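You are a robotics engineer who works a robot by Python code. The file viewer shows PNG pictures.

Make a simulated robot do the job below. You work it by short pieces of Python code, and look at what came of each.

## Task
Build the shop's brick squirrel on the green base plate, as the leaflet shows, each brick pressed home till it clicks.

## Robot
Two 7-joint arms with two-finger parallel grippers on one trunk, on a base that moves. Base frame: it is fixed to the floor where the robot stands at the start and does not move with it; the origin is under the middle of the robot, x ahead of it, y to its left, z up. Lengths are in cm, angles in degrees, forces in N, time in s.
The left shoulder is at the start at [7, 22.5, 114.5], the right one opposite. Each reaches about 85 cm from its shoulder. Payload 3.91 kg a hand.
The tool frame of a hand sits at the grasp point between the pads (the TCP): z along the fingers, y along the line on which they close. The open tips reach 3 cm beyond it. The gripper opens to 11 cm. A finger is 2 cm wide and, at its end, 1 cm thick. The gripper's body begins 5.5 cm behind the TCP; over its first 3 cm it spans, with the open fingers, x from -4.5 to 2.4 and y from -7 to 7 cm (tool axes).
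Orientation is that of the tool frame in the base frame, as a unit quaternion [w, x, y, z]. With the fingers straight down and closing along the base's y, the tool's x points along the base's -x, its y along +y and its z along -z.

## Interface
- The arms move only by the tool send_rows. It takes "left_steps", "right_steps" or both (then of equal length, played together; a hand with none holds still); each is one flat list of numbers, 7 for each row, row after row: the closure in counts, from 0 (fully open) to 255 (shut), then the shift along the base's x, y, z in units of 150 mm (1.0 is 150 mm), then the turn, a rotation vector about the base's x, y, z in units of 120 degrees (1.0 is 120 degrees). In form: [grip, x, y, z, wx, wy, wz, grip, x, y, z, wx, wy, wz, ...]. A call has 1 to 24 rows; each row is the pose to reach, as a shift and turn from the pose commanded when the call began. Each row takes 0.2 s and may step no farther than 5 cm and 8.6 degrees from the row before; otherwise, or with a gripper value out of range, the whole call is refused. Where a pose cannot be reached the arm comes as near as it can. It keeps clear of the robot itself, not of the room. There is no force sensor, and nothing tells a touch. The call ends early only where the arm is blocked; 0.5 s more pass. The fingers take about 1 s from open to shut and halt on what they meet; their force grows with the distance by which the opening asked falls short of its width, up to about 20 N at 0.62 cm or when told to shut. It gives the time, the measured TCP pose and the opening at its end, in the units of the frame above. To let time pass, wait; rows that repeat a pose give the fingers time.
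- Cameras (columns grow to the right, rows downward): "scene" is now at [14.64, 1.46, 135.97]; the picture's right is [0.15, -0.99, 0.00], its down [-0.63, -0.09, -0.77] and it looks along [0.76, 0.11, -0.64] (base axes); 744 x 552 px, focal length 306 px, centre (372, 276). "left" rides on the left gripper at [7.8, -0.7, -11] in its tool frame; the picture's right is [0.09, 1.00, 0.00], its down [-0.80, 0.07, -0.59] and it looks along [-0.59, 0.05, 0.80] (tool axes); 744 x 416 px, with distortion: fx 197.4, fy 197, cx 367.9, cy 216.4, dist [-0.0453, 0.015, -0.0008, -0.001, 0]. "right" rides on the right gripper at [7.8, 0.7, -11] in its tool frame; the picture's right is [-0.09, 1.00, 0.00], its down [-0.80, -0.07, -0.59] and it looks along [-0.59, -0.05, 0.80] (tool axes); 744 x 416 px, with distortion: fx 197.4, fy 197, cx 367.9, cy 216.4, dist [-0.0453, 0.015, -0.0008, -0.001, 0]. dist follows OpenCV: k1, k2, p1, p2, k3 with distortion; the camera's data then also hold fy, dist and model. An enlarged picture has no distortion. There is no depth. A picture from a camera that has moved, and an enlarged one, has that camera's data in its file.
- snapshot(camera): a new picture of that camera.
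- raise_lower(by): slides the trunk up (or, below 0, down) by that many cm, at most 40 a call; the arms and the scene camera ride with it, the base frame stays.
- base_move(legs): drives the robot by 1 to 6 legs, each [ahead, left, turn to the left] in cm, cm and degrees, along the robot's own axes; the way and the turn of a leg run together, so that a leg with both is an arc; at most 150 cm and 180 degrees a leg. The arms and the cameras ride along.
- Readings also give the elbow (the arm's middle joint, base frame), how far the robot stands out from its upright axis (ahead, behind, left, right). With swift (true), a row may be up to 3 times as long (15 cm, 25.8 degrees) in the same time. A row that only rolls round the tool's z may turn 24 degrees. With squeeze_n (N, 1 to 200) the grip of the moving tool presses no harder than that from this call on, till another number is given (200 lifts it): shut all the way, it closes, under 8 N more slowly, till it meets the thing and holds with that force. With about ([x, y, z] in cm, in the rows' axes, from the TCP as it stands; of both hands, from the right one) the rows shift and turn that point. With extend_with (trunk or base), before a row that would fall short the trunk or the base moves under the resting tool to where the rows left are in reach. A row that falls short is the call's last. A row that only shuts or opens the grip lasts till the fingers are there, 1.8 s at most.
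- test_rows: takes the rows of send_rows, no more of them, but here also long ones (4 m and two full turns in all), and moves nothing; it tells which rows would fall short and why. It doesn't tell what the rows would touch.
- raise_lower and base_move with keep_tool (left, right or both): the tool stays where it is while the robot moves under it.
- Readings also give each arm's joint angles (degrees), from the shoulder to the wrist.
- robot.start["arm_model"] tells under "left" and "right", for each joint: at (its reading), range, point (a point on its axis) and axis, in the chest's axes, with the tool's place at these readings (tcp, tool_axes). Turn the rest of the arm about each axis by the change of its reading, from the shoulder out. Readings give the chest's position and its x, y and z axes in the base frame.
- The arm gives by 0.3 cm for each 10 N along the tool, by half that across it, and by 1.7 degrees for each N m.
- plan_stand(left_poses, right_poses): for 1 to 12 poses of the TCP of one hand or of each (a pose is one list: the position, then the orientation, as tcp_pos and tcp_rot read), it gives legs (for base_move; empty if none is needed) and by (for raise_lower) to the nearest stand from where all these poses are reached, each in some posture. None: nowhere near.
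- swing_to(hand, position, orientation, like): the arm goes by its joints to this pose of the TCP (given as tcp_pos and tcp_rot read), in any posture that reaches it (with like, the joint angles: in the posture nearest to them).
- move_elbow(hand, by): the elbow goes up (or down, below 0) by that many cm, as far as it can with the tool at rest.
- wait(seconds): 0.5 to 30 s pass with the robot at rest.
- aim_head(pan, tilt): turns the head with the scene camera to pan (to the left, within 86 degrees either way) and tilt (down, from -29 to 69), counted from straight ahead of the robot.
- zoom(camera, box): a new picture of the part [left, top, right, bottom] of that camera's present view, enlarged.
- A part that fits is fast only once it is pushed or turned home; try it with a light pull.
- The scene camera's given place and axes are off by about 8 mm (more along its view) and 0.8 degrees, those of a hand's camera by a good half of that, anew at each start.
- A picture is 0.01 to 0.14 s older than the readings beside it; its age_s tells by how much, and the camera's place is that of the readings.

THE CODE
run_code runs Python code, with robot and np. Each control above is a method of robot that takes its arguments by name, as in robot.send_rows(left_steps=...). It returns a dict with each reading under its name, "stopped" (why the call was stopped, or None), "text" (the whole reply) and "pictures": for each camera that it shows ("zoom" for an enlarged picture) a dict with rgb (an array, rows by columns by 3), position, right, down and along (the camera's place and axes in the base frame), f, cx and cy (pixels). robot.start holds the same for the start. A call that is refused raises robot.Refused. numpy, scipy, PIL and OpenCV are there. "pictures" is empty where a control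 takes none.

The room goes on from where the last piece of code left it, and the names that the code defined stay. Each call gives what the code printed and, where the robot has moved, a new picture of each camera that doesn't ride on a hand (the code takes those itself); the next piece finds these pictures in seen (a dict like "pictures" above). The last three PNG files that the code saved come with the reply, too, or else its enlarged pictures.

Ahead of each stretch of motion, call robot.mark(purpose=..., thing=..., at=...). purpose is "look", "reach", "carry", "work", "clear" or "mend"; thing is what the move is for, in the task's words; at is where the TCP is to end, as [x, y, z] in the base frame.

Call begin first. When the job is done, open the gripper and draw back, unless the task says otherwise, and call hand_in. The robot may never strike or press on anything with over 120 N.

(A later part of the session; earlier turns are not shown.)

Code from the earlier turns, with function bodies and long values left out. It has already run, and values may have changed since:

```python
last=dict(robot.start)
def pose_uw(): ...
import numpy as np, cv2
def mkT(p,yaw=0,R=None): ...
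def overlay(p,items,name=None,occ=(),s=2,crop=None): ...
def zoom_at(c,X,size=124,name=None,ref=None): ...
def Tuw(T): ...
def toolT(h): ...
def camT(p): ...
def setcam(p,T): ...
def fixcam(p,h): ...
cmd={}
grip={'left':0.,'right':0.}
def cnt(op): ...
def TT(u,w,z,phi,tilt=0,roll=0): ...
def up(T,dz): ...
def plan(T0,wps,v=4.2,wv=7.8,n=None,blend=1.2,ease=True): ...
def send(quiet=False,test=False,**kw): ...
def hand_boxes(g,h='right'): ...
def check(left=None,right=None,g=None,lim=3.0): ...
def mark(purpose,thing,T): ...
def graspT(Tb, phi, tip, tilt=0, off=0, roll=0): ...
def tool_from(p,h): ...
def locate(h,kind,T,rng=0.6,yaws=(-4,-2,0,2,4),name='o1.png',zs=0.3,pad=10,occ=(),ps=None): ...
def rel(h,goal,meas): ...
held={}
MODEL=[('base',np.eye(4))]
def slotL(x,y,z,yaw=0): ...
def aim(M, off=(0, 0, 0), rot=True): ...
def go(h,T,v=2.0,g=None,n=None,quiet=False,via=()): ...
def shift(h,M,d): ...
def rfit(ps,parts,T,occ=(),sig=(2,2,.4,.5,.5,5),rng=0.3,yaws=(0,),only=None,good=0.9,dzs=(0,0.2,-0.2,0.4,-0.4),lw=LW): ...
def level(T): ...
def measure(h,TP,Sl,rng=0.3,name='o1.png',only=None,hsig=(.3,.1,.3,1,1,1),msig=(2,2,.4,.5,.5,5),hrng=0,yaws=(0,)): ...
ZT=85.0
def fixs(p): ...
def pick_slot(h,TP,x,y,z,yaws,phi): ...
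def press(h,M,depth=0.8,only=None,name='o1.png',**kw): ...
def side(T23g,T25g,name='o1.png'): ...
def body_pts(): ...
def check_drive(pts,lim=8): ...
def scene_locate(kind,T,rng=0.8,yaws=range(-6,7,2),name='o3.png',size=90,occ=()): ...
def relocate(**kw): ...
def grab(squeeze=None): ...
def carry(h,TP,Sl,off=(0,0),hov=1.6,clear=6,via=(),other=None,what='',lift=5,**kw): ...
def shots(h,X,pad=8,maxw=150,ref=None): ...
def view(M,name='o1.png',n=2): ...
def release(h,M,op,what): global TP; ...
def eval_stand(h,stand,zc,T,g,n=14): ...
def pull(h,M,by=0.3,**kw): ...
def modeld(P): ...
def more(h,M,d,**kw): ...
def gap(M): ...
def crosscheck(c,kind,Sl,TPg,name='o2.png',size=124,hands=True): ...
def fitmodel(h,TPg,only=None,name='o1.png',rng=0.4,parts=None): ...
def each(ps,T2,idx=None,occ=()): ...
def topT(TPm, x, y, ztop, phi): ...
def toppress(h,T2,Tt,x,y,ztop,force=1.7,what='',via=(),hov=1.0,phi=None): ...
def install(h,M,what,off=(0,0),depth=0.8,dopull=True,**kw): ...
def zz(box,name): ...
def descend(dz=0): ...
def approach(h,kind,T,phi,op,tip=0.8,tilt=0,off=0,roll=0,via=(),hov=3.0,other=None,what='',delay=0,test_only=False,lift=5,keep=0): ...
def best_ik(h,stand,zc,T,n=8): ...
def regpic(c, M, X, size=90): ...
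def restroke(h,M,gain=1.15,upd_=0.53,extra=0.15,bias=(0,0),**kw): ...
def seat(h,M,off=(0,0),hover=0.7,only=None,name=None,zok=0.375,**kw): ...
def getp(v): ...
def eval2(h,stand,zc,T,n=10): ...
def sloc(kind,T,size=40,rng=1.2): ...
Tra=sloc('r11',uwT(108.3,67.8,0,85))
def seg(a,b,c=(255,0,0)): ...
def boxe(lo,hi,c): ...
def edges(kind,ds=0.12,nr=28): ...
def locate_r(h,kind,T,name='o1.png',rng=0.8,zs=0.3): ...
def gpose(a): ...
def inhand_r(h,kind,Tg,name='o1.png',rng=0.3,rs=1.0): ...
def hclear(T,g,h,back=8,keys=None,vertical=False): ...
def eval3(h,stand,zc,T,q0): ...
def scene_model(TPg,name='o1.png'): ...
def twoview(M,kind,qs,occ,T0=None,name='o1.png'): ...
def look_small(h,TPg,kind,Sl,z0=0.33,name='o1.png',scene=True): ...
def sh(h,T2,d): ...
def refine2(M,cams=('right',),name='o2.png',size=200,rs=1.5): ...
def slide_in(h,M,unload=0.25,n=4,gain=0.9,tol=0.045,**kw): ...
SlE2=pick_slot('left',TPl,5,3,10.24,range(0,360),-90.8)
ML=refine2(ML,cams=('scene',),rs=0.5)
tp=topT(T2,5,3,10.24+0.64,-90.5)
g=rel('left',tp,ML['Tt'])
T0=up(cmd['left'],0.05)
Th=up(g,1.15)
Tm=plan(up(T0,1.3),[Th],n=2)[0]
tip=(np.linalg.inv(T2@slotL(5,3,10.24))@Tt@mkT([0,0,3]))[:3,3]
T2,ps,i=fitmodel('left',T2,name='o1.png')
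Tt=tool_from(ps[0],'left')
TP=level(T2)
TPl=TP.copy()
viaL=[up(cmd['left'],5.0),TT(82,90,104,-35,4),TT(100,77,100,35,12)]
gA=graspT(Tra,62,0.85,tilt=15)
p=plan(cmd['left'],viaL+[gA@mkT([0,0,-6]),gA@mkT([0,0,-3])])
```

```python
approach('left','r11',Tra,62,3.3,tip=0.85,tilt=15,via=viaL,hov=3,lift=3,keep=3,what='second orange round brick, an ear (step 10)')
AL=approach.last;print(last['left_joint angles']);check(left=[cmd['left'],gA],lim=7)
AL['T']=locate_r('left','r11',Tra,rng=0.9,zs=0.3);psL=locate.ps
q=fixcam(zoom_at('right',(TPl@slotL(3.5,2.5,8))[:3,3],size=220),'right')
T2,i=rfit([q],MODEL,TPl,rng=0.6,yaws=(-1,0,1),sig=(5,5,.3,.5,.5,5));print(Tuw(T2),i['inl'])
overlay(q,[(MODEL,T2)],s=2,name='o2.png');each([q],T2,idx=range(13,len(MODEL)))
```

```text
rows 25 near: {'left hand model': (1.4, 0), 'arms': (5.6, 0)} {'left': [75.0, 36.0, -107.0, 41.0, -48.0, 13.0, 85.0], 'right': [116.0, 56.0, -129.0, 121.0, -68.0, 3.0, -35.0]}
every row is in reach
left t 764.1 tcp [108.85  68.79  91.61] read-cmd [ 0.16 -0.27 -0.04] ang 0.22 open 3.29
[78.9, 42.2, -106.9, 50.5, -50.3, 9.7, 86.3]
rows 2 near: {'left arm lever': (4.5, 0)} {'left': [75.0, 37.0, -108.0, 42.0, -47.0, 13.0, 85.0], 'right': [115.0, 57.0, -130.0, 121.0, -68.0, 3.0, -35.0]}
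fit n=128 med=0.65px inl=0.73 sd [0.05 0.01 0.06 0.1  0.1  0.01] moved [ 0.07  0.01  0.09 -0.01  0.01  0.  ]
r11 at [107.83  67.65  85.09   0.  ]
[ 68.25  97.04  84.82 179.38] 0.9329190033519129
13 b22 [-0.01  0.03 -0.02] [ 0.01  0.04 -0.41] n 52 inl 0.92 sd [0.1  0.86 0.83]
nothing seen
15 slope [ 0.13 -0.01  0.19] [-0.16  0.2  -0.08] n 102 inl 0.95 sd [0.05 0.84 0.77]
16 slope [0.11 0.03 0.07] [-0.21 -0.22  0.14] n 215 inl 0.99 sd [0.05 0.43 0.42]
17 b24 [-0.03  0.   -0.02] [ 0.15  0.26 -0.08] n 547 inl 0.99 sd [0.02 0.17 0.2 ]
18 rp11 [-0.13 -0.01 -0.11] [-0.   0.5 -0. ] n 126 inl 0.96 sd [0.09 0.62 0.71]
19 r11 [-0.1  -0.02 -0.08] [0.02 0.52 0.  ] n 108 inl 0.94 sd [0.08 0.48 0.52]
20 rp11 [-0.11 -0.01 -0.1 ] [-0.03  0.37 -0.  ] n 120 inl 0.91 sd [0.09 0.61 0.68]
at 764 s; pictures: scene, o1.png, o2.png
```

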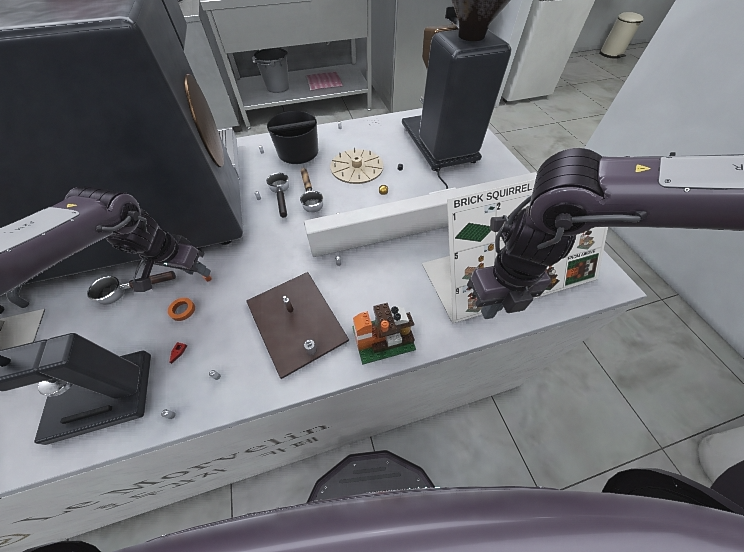

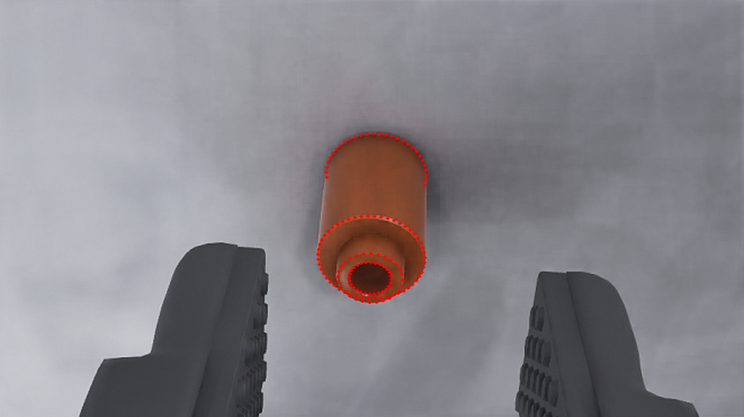

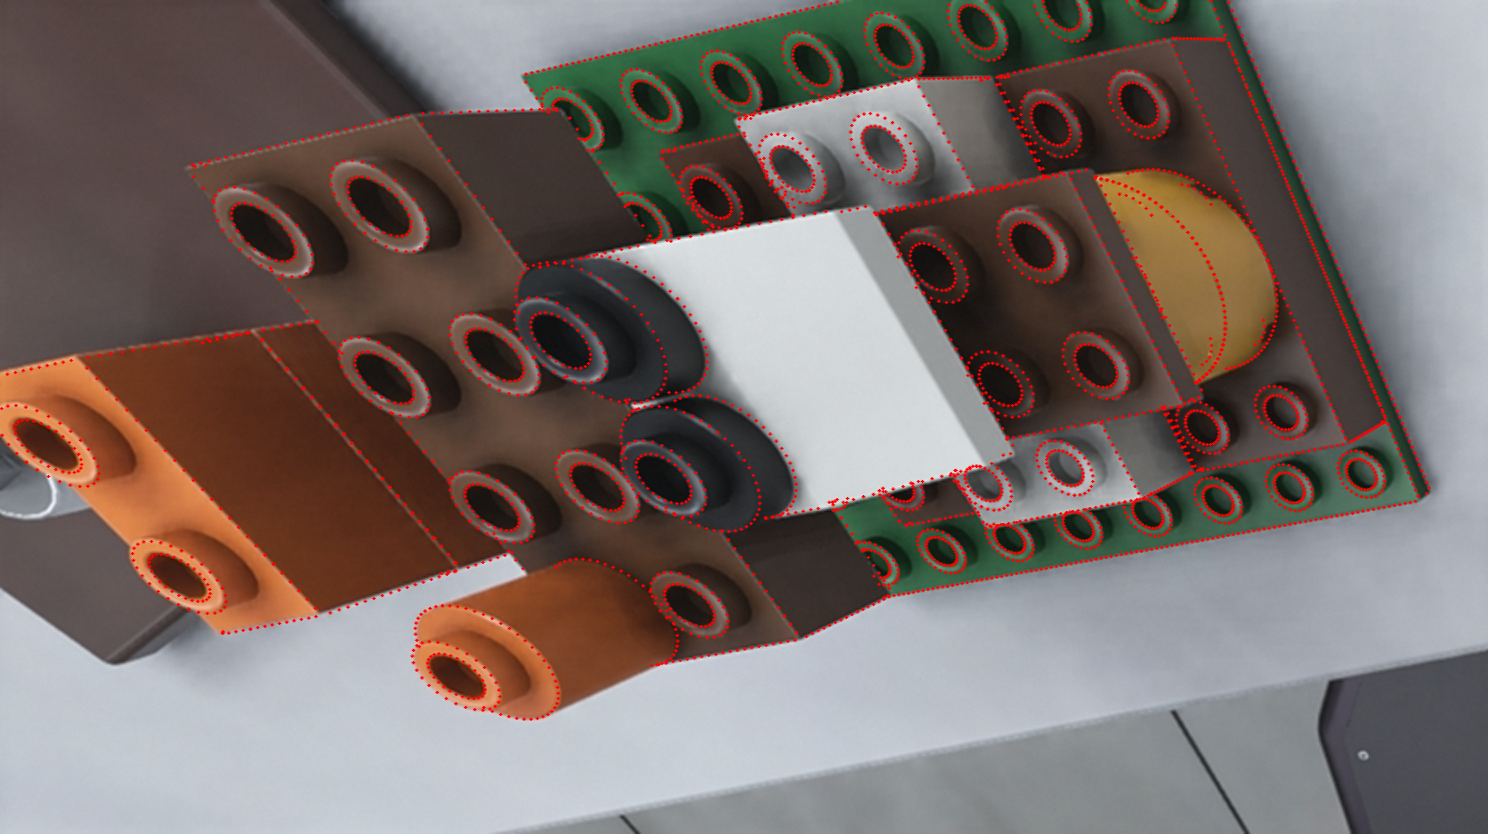

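```python
gl=rel('left',gpose(AL),tool_from(psL[0],'left'))
go('left',gl,v=1.5)
AL['T']=locate_r('left','r11',AL['T'],rng=0.5);TtL=tool_from(locate.ps[0],'left')
tin=(np.linalg.inv(TtL)@AL['T']);print('in tool',tin[:3,3],'wanted',(np.linalg.inv(gpose(AL))@AL['T'])[:3,3])
dlt=tin[:3,3]-(np.linalg.inv(gpose(AL))@AL['T'])[:3,3]
if np.abs(dlt).max()<0.35:
    g=cmd['left']@mkT([0,dlt[1] if abs(dlt[1])>0.12 else 0,0])
    send(left=(([g] if abs(dlt[1])>0.12 else [])+[g],([grip['left']] if abs(dlt[1])>0.12 else [])+[255]))
    tin[1,3]=0;inhand_r('left','r11',tin,name='o2.png')
```

```text
left t 765.2 tcp [108.02  68.37  88.52] read-cmd [-0.02 -0.25 -0.17] ang 0.31 open 3.29
fit n=122 med=0.58px inl=0.68 sd [0.04 0.01 0.05 0.1  0.1  0.01] moved [-0.17 -0.03 -0.19 -0.01  0.    0.  ]
r11 at [107.74  67.59  84.9    0.  ]
in tool [0.15 0.04 3.8 ] wanted [ 0.22 -0.    3.82]
left t 766.0 tcp [108.07  68.38  88.49] read-cmd [ 0.03 -0.24 -0.2 ] ang 0.16 open 1.46
fit n=99 med=0.66px inl=0.62 sd [0.05 0.02 0.06 0.46 0.55 0.01] moved [ 0.05 -0.02  0.02 -0.37 -0.26 -0.  ]
in hand [0.1 0.  3.8] change [-0.05  0.   -0.01] [-0.41  0.16  0.11]
at 766 s; pictures: scene, o1.png, o2.png
```

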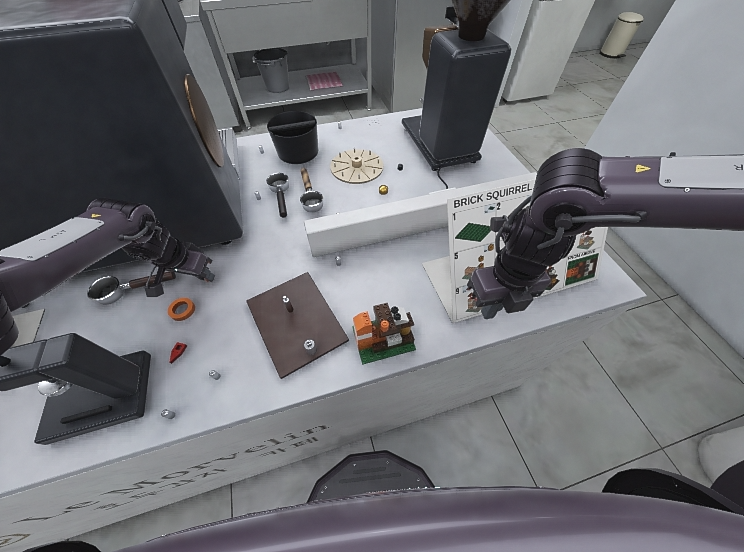

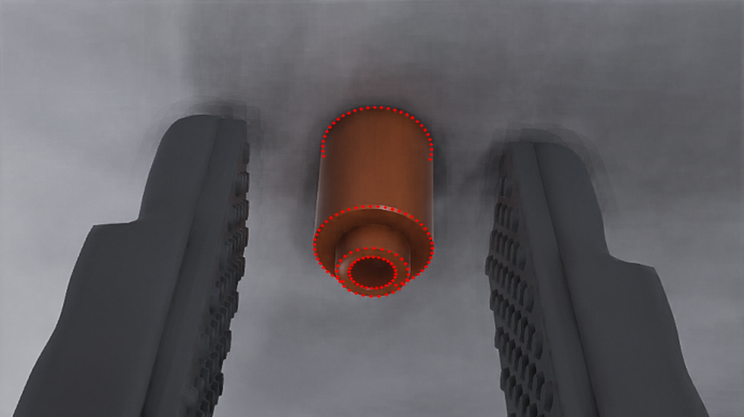

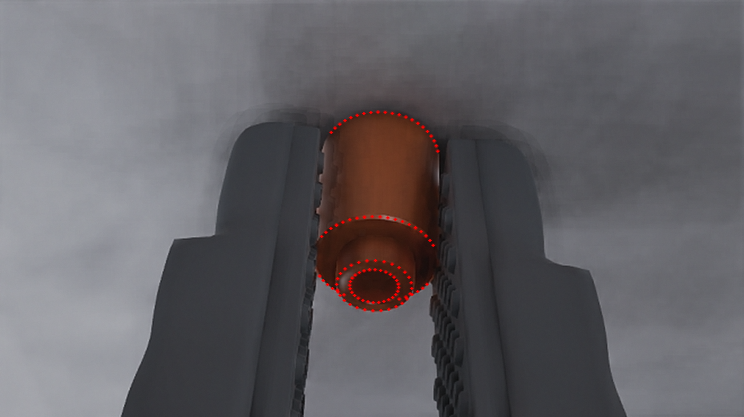

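```python
SlR2=pick_slot('left',TPl,3,4,10.24,range(0,360),-0.5)
ML=carry('left',TPl,SlR2,off=(0,0.15),hov=1.5,clear=4.5,lift=6,via=[TT(98,78,101,40,15),TT(82,88,104,15,15)],what='second orange ear onto the head (step 10)',name=None,hsig=(.1,.1,.01,.3,.3,.01))
if ML:
    view(ML);ML=refine2(ML,cams=('right',),rs=1.5)
```

```text
rows 17 near: {'left hand model': (0.3, 16)} {'left': [87.0, 17.0, -103.0, 94.0, -61.0, -2.0, 86.0], 'right': [115.0, 56.0, -130.0, 121.0, -68.0, 3.0, -35.0]}
every row is in reach
left t 770.2 tcp [ 69.68  94.13 101.14] read-cmd [-0.05 -0.42  0.07] ang 0.43 open 1.46
[90.1, 17.7, -102.9, 95.3, -61.6, -0.3, 87.6]
held inl 0.90 n 91 slip [-0.  0.  0.] [ 0.05  0.09 -0.01] | model inl 0.89 n 3158 [ 68.15  96.99  85.18 179.45] tilt [-0.1  -0.13]
   piece off its place (plate axes): [0.064, 0.269, 1.569] rot [ 0.12 -0.29  0.5 ]
reg inl 0.92 n 2969
two views: off place [-0.088, 0.289, 1.688] rot [0.72 0.63 0.5 ] inl 0.79 n 134 in hand [0.21 0.03 3.64]
at 770 s; pictures: scene, o1.png, o2.png
```

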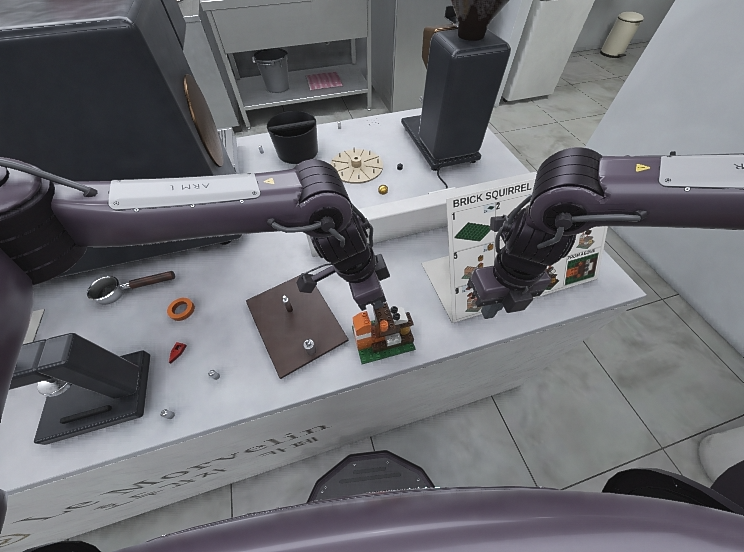

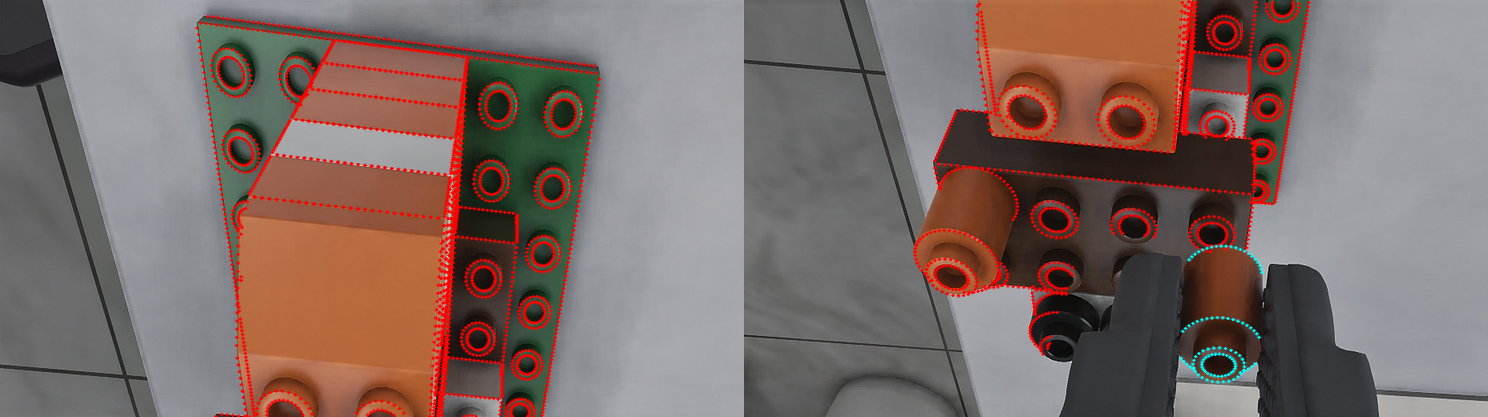

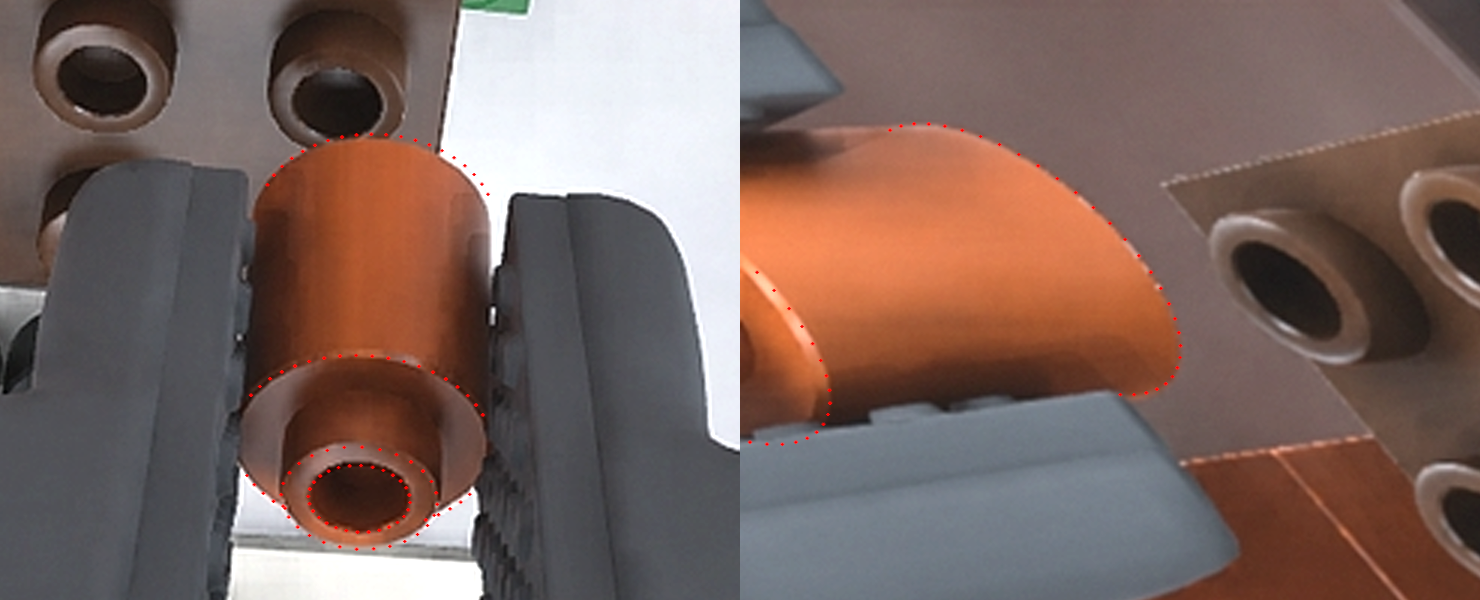

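```python
def regpic(c,M,X,size=90):
    if c!='scene': X=0.5*(np.array(X)+(M['Tb']@mkT([0,0,1.5]))[:3,3])
    p=zoom_at(c,X,size=size);p=fixs(p) if c=='scene' else fixcam(p,c)
    occ=[(b,toolT(h)) for h in cmd for b in hand_boxes(last[h+'_opening'],h)]
    T2,i=rfit([p],MODEL,M['TP'],rng=0.6,yaws=(-1,0,1),sig=(5,5,.3,.5,.5,5),occ=occ+[(held[M['h']][0],M['Tb'])])
    print('reg inl %.2f n %d'%(i['inl'],i['n']))
    D=M['TP']@np.linalg.inv(T2);q=dict(p);q=setcam(q,D@camT(p)) or q
    return q,occ
ML=refine2(ML,cams=('right',),rs=1.0,size=230,name=None)
HS=dict(hsig=(.1,.1,.003,.3,.3,.01))
go('left',aim(ML,(0,0,0.68)),quiet=True)
ML=measure('left',ML['TP'],SlR2,name=None,**HS);ML=refine2(ML,rs=0.7,size=230)
```

```text
reg inl 0.94 n 2958
two views: off place [-0.091, 0.287, 1.684] rot [0.55 0.84 0.49] inl 0.78 n 210 in hand [0.21 0.03 3.65]
held inl 0.74 n 91 slip [-0.01 -0.01  0.  ] [ 0.04 -0.15 -0.01] | model inl 0.87 n 2948 [ 68.03  96.87  85.23 179.48] tilt [-0.2  -0.18]
   piece off its place (plate axes): [-0.111, -0.171, 0.541] rot [ 0.17  0.09 -0.45]
reg inl 0.93 n 3059
two views: off place [-0.12, -0.158, 0.547] rot [-0.06 -0.08 -0.45] inl 0.76 n 207 in hand [0.2  0.03 3.64]
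at 771 s; pictures: scene, o2.png
```

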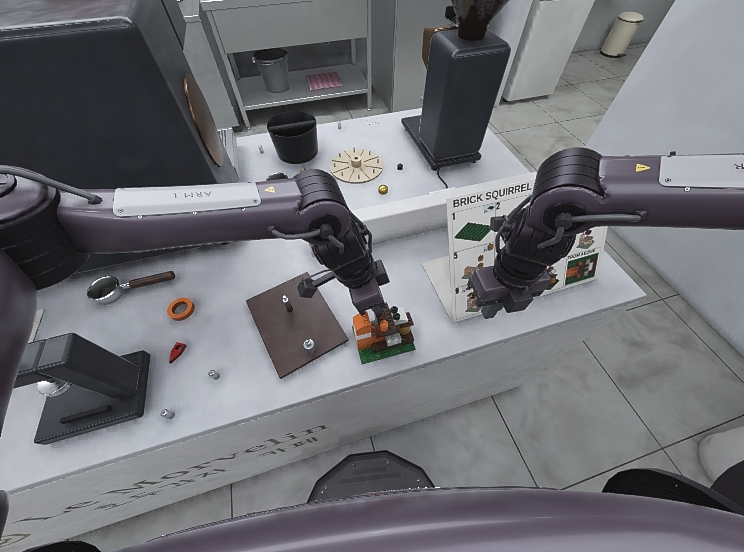

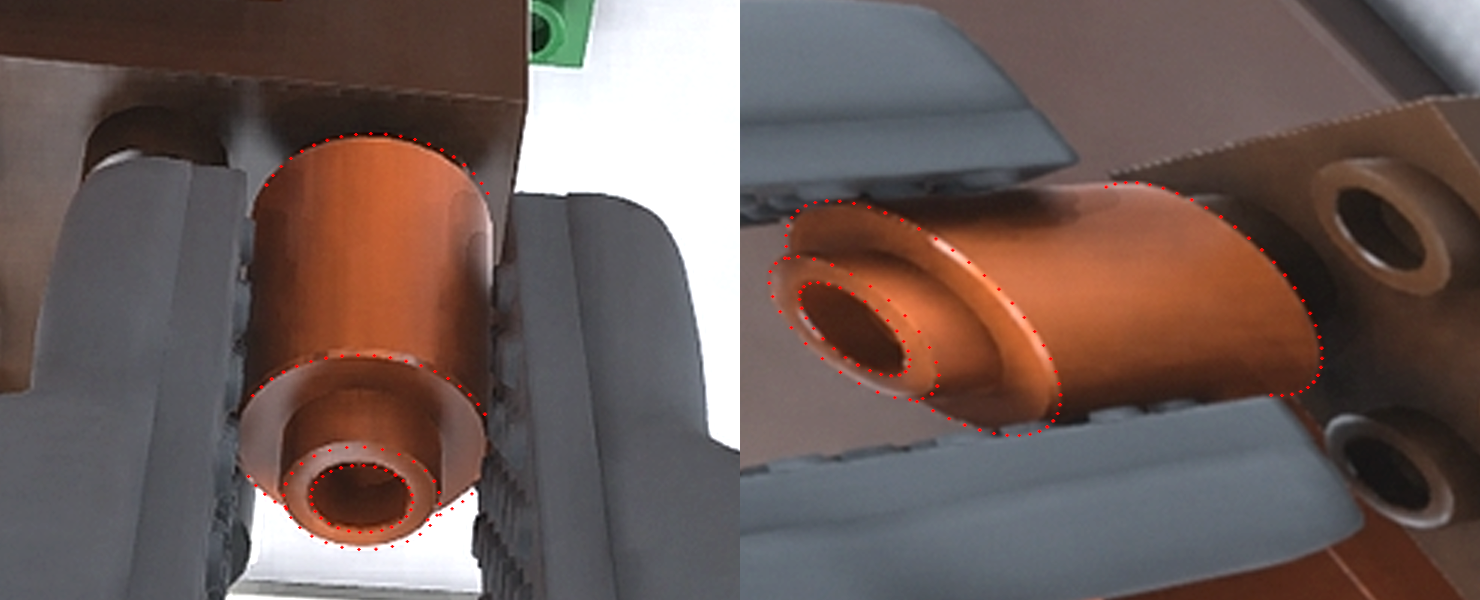

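```python
e=ML['e']
T1=shift('left',ML,(-e[0],-e[1],-0.02));T2_=shift('left',ML,(-e[0],-e[1],-0.25))
send(left=([T1,T2_],None))
ML=measure('left',ML['TP'],SlR2,name=None,**HS)
if ML['e'][2]>0.385 and np.hypot(*ML['e'][:2])>0.045: ML=slide_in('left',ML,unload=0.08,n=3,**HS)
ML=refine2(ML,rs=0.5,size=230)
```

```text
left t 772.0 tcp [69.6  94.29 99.93] read-cmd [ 0.02 -0.35  0.12] ang 0.27 open 1.46
held inl 0.76 n 94 slip [-0.01 -0.02  0.  ] [ 0.   -0.12  0.  ] | model inl 0.88 n 2903 [ 68.14  97.05  85.15 179.41] tilt [-0.27 -0.15]
   piece off its place (plate axes): [0.079, 0.006, 0.441] rot [-0.05 -0.24 -0.43]
held inl 0.74 n 92 slip [-0.   -0.01  0.  ] [ 0.04 -0.15 -0.01] | model inl 0.90 n 2831 [ 68.2   96.97  85.14 179.47] tilt [-0.19 -0.07]
   piece off its place (plate axes): [0.021, 0.05, 0.431] rot [-0.12 -0.38 -0.42]
held inl 0.77 n 93 slip [-0.01 -0.    0.  ] [ 0.04 -0.1  -0.01] | model inl 0.89 n 2861 [ 68.08  96.94  85.1  179.49] tilt [-0.2  -0.11]
   piece off its place (plate axes): [-0.061, -0.061, 0.423] rot [-0.14 -0.43 -0.42]
held inl 0.77 n 93 slip [-0.  0.  0.] [ 0.04 -0.08 -0.01] | model inl 0.89 n 2853 [ 68.08  96.94  85.12 179.45] tilt [-0.21 -0.12]
   piece off its place (plate axes): [0.048, 0.026, 0.447] rot [-0.21 -0.51 -0.42]
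reg inl 0.94 n 3128
two views: off place [0.042, 0.036, 0.445] rot [-0.24 -0.45 -0.42] inl 0.82 n 216 in hand [0.18 0.02 3.65]
at 773 s; pictures: scene, o2.png
```

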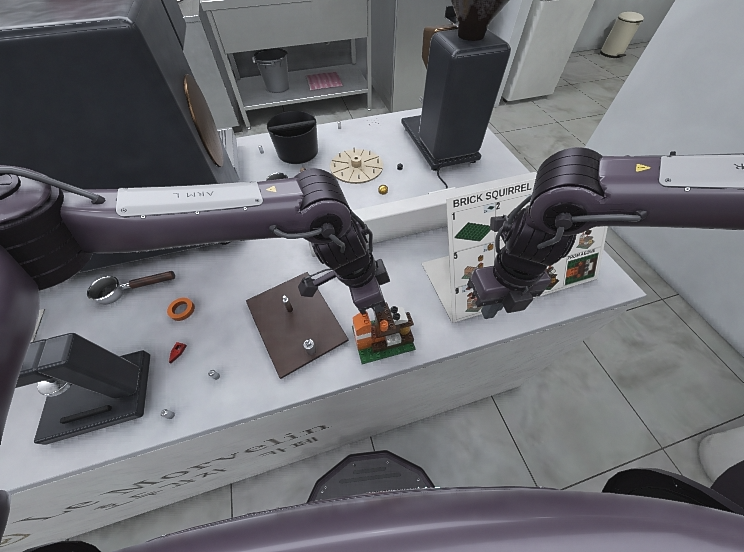

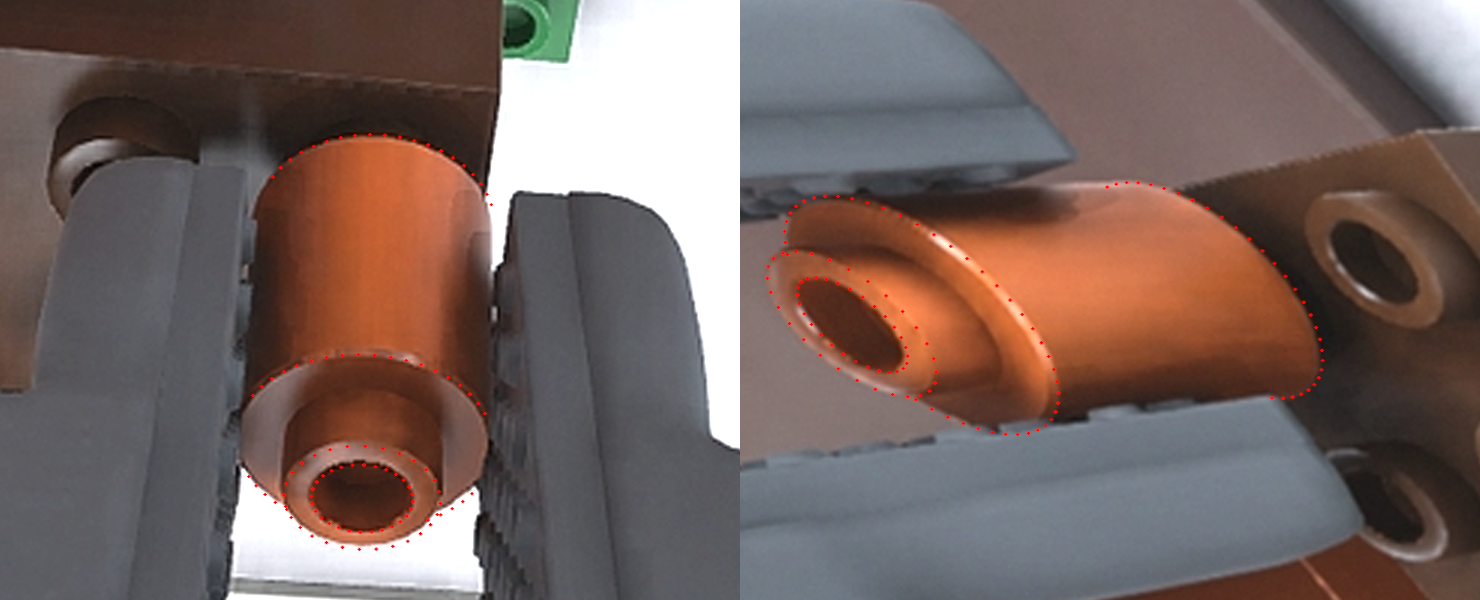

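```python
send(left=([shift('left',ML,(-0.02,-0.015,-0.15)),shift('left',ML,(-0.02,-0.015,-0.3))],None))
ML=measure('left',ML['TP'],SlR2,name=None,**HS);view(ML,n=1)
```

```text
left t 774.0 tcp [69.62 94.4  99.83] read-cmd [-0.01 -0.26  0.24] ang 0.21 open 1.46
held inl 0.83 n 94 slip [-0.01 -0.01  0.  ] [ 0.03 -0.09 -0.01] | model inl 0.89 n 2843 [ 68.15  96.94  85.19 179.52] tilt [-0.06 -0.12]
   piece off its place (plate axes): [0.026, 0.087, 0.434] rot [-0.23 -0.67 -0.39]
at 774 s; pictures: scene, o1.png
```

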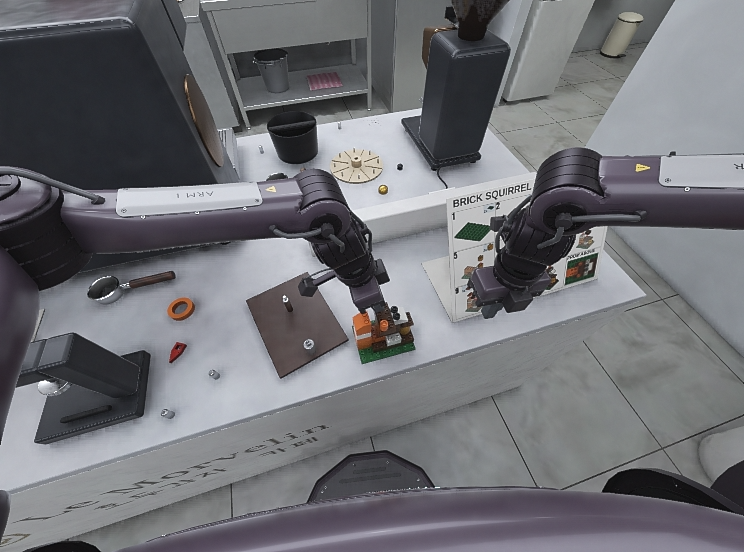

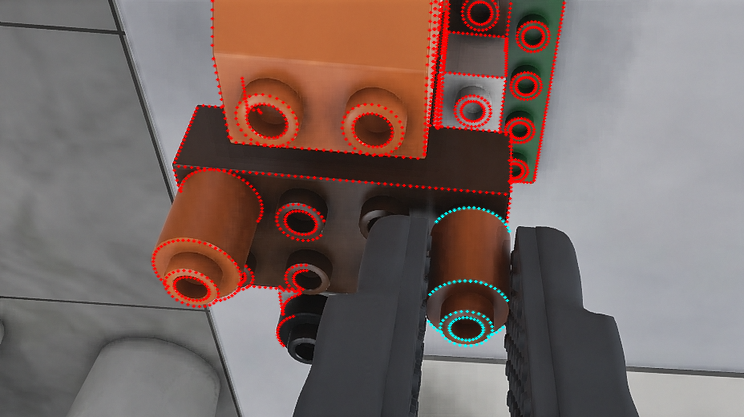

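```python
send(left=([shift('left',ML,(-0.025,-0.12,0.08))],None))
ML=measure('left',ML['TP'],SlR2,name=None,**HS);view(ML,n=1)
```

```text
left t 774.4 tcp [69.63 94.42 99.83] read-cmd [-0.03 -0.36  0.16] ang 0.45 open 1.46
held inl 0.86 n 93 slip [-0.  0.  0.] [ 0.03 -0.08 -0.01] | model inl 0.88 n 2851 [ 68.08  97.02  85.16 179.41] tilt [-0.22 -0.02]
   piece off its place (plate axes): [0.028, 0.084, 0.433] rot [-0.1  -0.8  -0.35]
at 774 s; pictures: scene, o1.png
```

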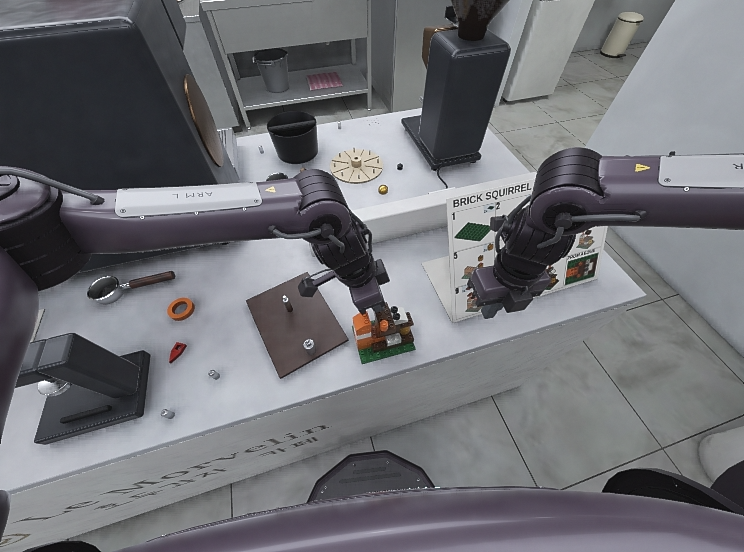

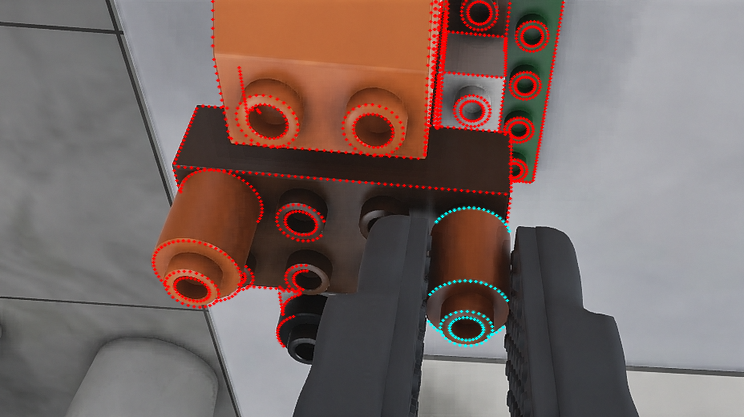

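```python
HS=dict(hsig=(.1,.1,.003,.03,.03,.01))
send(left=([shift('left',ML,(0,-0.03,0.1))],None))
ML=measure('left',ML['TP'],SlR2,name=None,**HS);view(ML,n=1)
```

```text
left t 774.7 tcp [69.71 94.5  99.7 ] read-cmd [ 0.05 -0.31 -0.07] ang 0.24 open 1.46
held inl 0.76 n 91 slip [ 0. -0. -0.] [ 0. -0. -0.] | model inl 0.87 n 2870 [ 68.09  96.81  85.01 179.61] tilt [-0.24 -0.05]
   piece off its place (plate axes): [-0.008, -0.019, 0.321] rot [-0.21 -0.67 -0.54]
at 775 s; pictures: scene, o1.png
```

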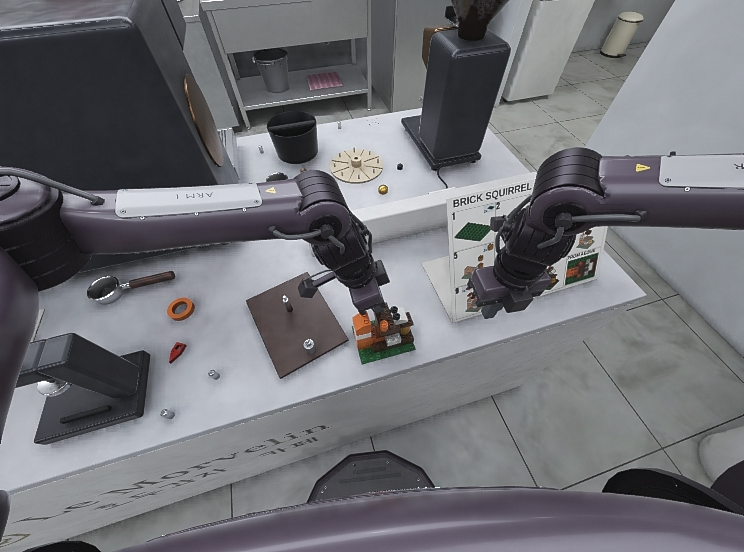

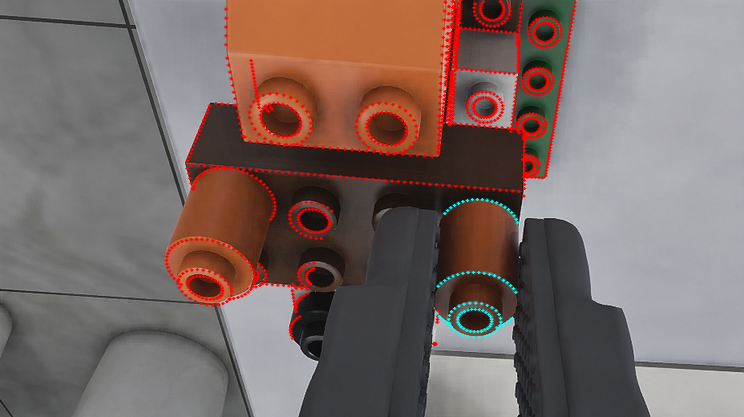

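```python
mark('work','press home: second orange ear (step 10)',cmd['left'])
ML=press('left',ML,depth=0.42,name=None,**HS);ML=refine2(ML,rs=0.5,size=230)
```

```text
left t 775.5 tcp [69.71 94.43 99.52] read-cmd [ 0.05 -0.38  0.49] ang 0.52 open 1.46
held inl 0.80 n 88 slip [-0.  0.  0.] [ 0. -0. -0.] | model inl 0.88 n 2870 [ 68.15  97.01  85.29 179.74] tilt [-0.22 -0.08]
   piece off its place (plate axes): [-0.007, -0.02, 0.017] rot [-0.08 -0.75 -0.51]
reg inl 0.94 n 3102
two views: off place [-0.0, -0.014, 0.013] rot [-0.2  -0.96 -0.51] inl 0.84 n 208 in hand [0.17 0.01 3.66]
at 776 s; pictures: scene, o2.png
```

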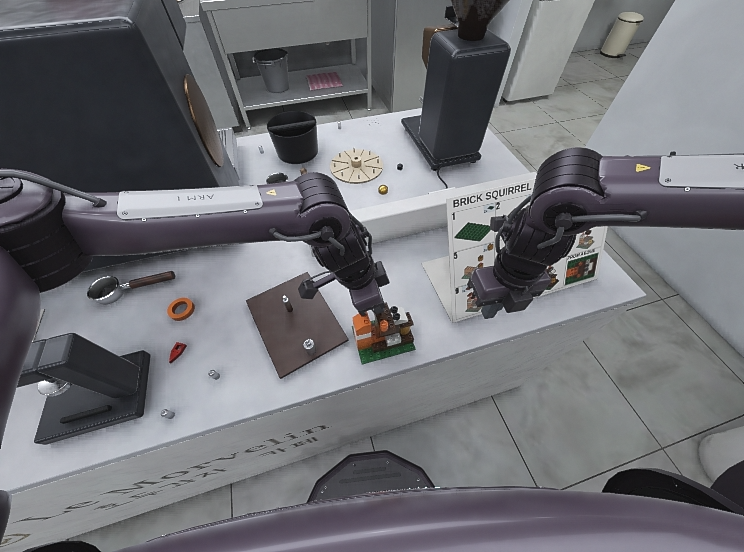

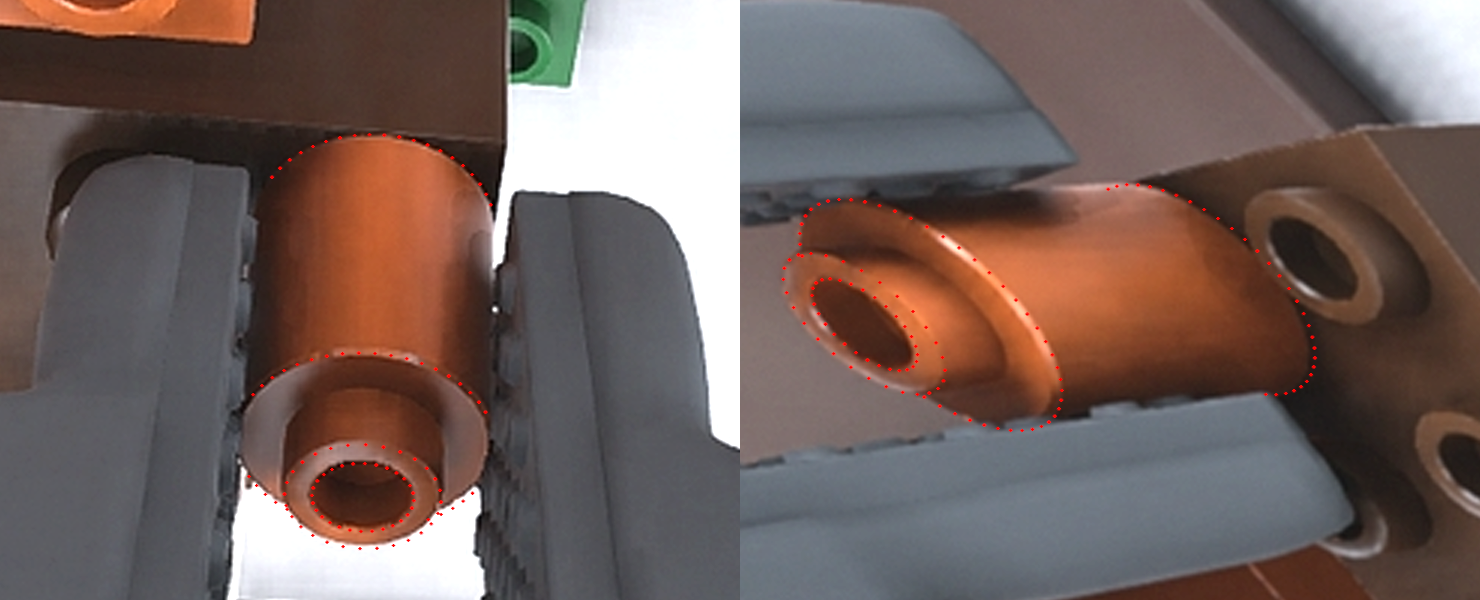

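```python
ML['give']=0.42
MP=pull('left',ML,by=0.22,**HS)
```

```text
held inl 0.73 n 71 slip [ 0.02 -0.01 -0.01] [ 0.  0. -0.] | model inl 0.89 n 2765 [ 68.05  97.04  85.24 179.49] tilt [0.62 0.51]
   piece off its place (plate axes): [-0.018, -0.027, 0.025] rot [-1.32 -0.8  -0.45]
   model lifted by -0.04
at 777 s; pictures: scene, 1593_zoom.png, 1594_zoom.png
```

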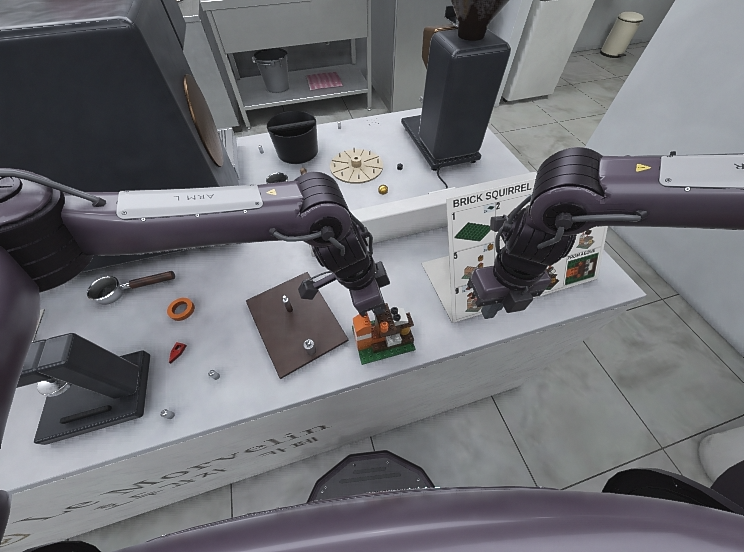

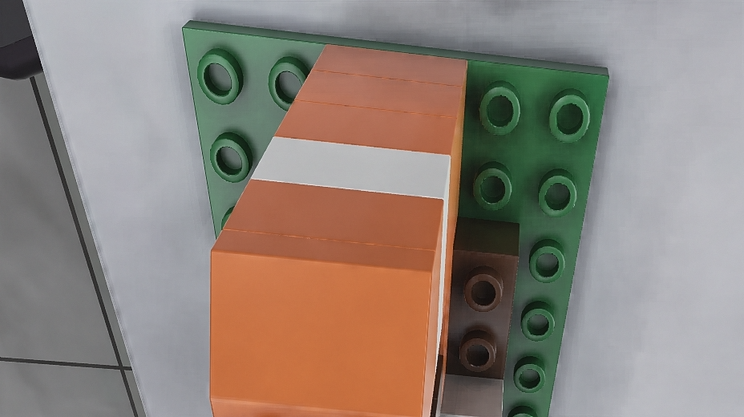

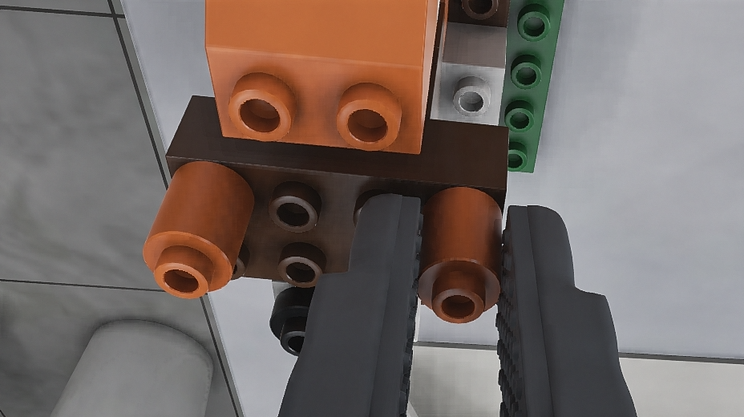

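```python
mark('work','press home: second orange ear (step 10)',cmd['left'])
go('left',shift('left',ML,(0,0,-0.66)),n=2)
ML=measure('left',ML['TP'],SlR2,name=None,**HS);ML['give']=0.38
release('left',ML,2.6,'second orange ear (step 10)')
T2,ps,i=fitmodel('left',ML['TP'],name=None);Tt=tool_from(ps[0],'left')
tp=topT(T2,3.5,2.5,10.24,-0.5);g=rel('left',tp,Tt);print(Tuw(cmd['left']),Tuw(g))
mark('work','press home: the head, over its middle',tp)
p=plan(cmd['left'],[up(cmd['left'],2.9),up(g,2.9)],v=2.2,blend=0.5)
check(left=p+[g],g={'left':0.0})
send(left=(p+[p[-1]],[grip['left']]*len(p)+[255]))
held['left']=None
T2,ps,i=fitmodel('left',T2,name='o1.png');Tt=tool_from(ps[0],'left')
tip=(np.linalg.inv(T2@slotL(3.5,2.5,10.24))@Tt@mkT([0,0,3]))[:3,3];print(Tuw(T2),'tips over head top',tip,len(MODEL))
q=zoom_at('right',(T2@slotL(3.5,2.5,10))[:3,3],size=200,name='o2.png')
```

```text
left t 777.2 tcp [69.7  94.69 99.43] read-cmd [ 0.04 -0.12  0.42] ang 0.40 open 1.46
held inl 0.73 n 72 slip [-0. -0.  0.] [-0.  0.  0.] | model inl 0.88 n 2823 [ 68.04  97.07  85.15 179.49] tilt [-0.13 -0.07]
   piece off its place (plate axes): [-0.023, -0.019, 0.017] rot [-0.29 -1.05 -0.44]
[69.66 94.81 99.39 -0.6 ] [67.97 97.19 99.36 -0.44]
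rows 6 near: {'left hand model': (-0.5, 0)} {'left': [91.0, 0.0, -106.0, 84.0, -74.0, 3.0, 94.0], 'right': [116.0, 56.0, -130.0, 121.0, -68.0, 3.0, -35.0]}
left t 780.2 tcp [ 68.1   96.88 102.25] read-cmd [ 0.13 -0.31 -0.01] ang 0.13 open 0.0
[ 68.07  97.15  85.04 179.45] tips over head top [-0.    0.17  3.45] 22
at 780 s; pictures: scene, o1.png, o2.png
```

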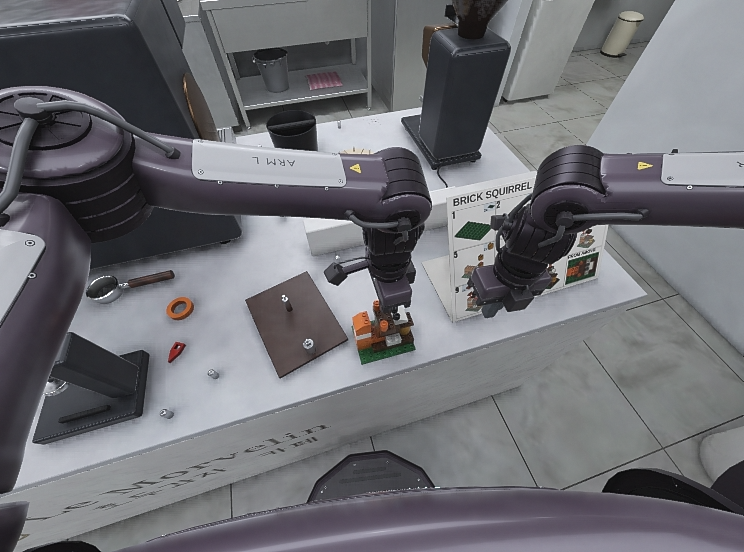

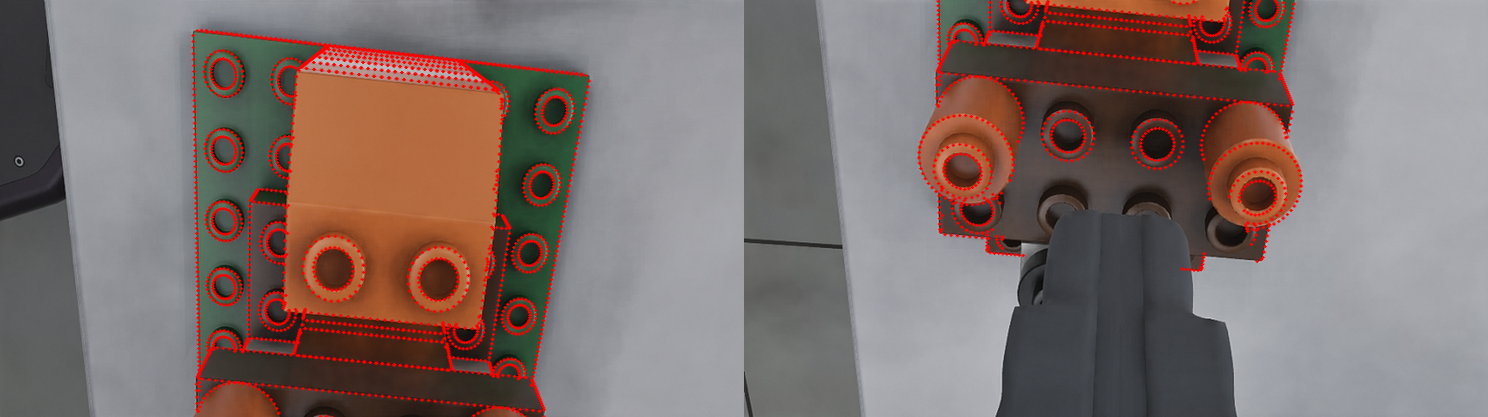

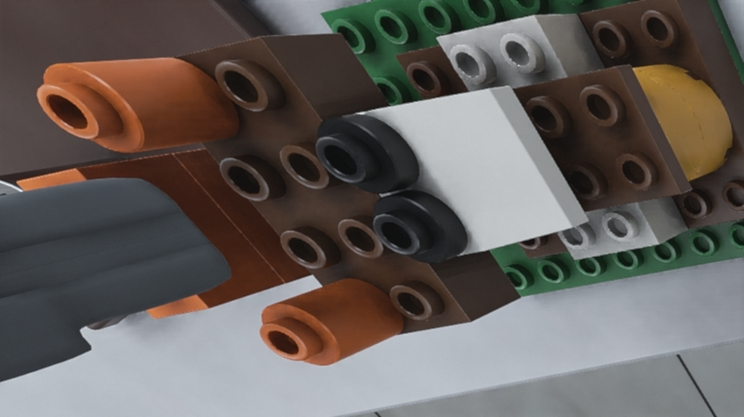

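```python
send(left=([sh('left',T2,(0,-0.15,z-tip[2])) for z in (2.6,1.5,0.7,0.0,-0.6,-1.0)],None))
T2,ps,i=fitmodel('left',T2,name='o1.png');Tt=tool_from(ps[0],'left')
print(Tuw(T2),'tips over head top',(np.linalg.inv(T2@slotL(3.5,2.5,10.24))@Tt@mkT([0,0,3]))[:3,3])
q=zoom_at('right',(T2@slotL(3.5,2.5,10))[:3,3],size=200,name='o2.png')
```

```text
left t 781.8 tcp [67.97 97.13 99.34] read-cmd [-0.01 -0.22  1.53] ang 0.31 open 0.0
[ 68.06  97.11  85.14 179.45] tips over head top [ 0.06 -0.04  0.43]
at 782 s; pictures: scene, o1.png, o2.png
```

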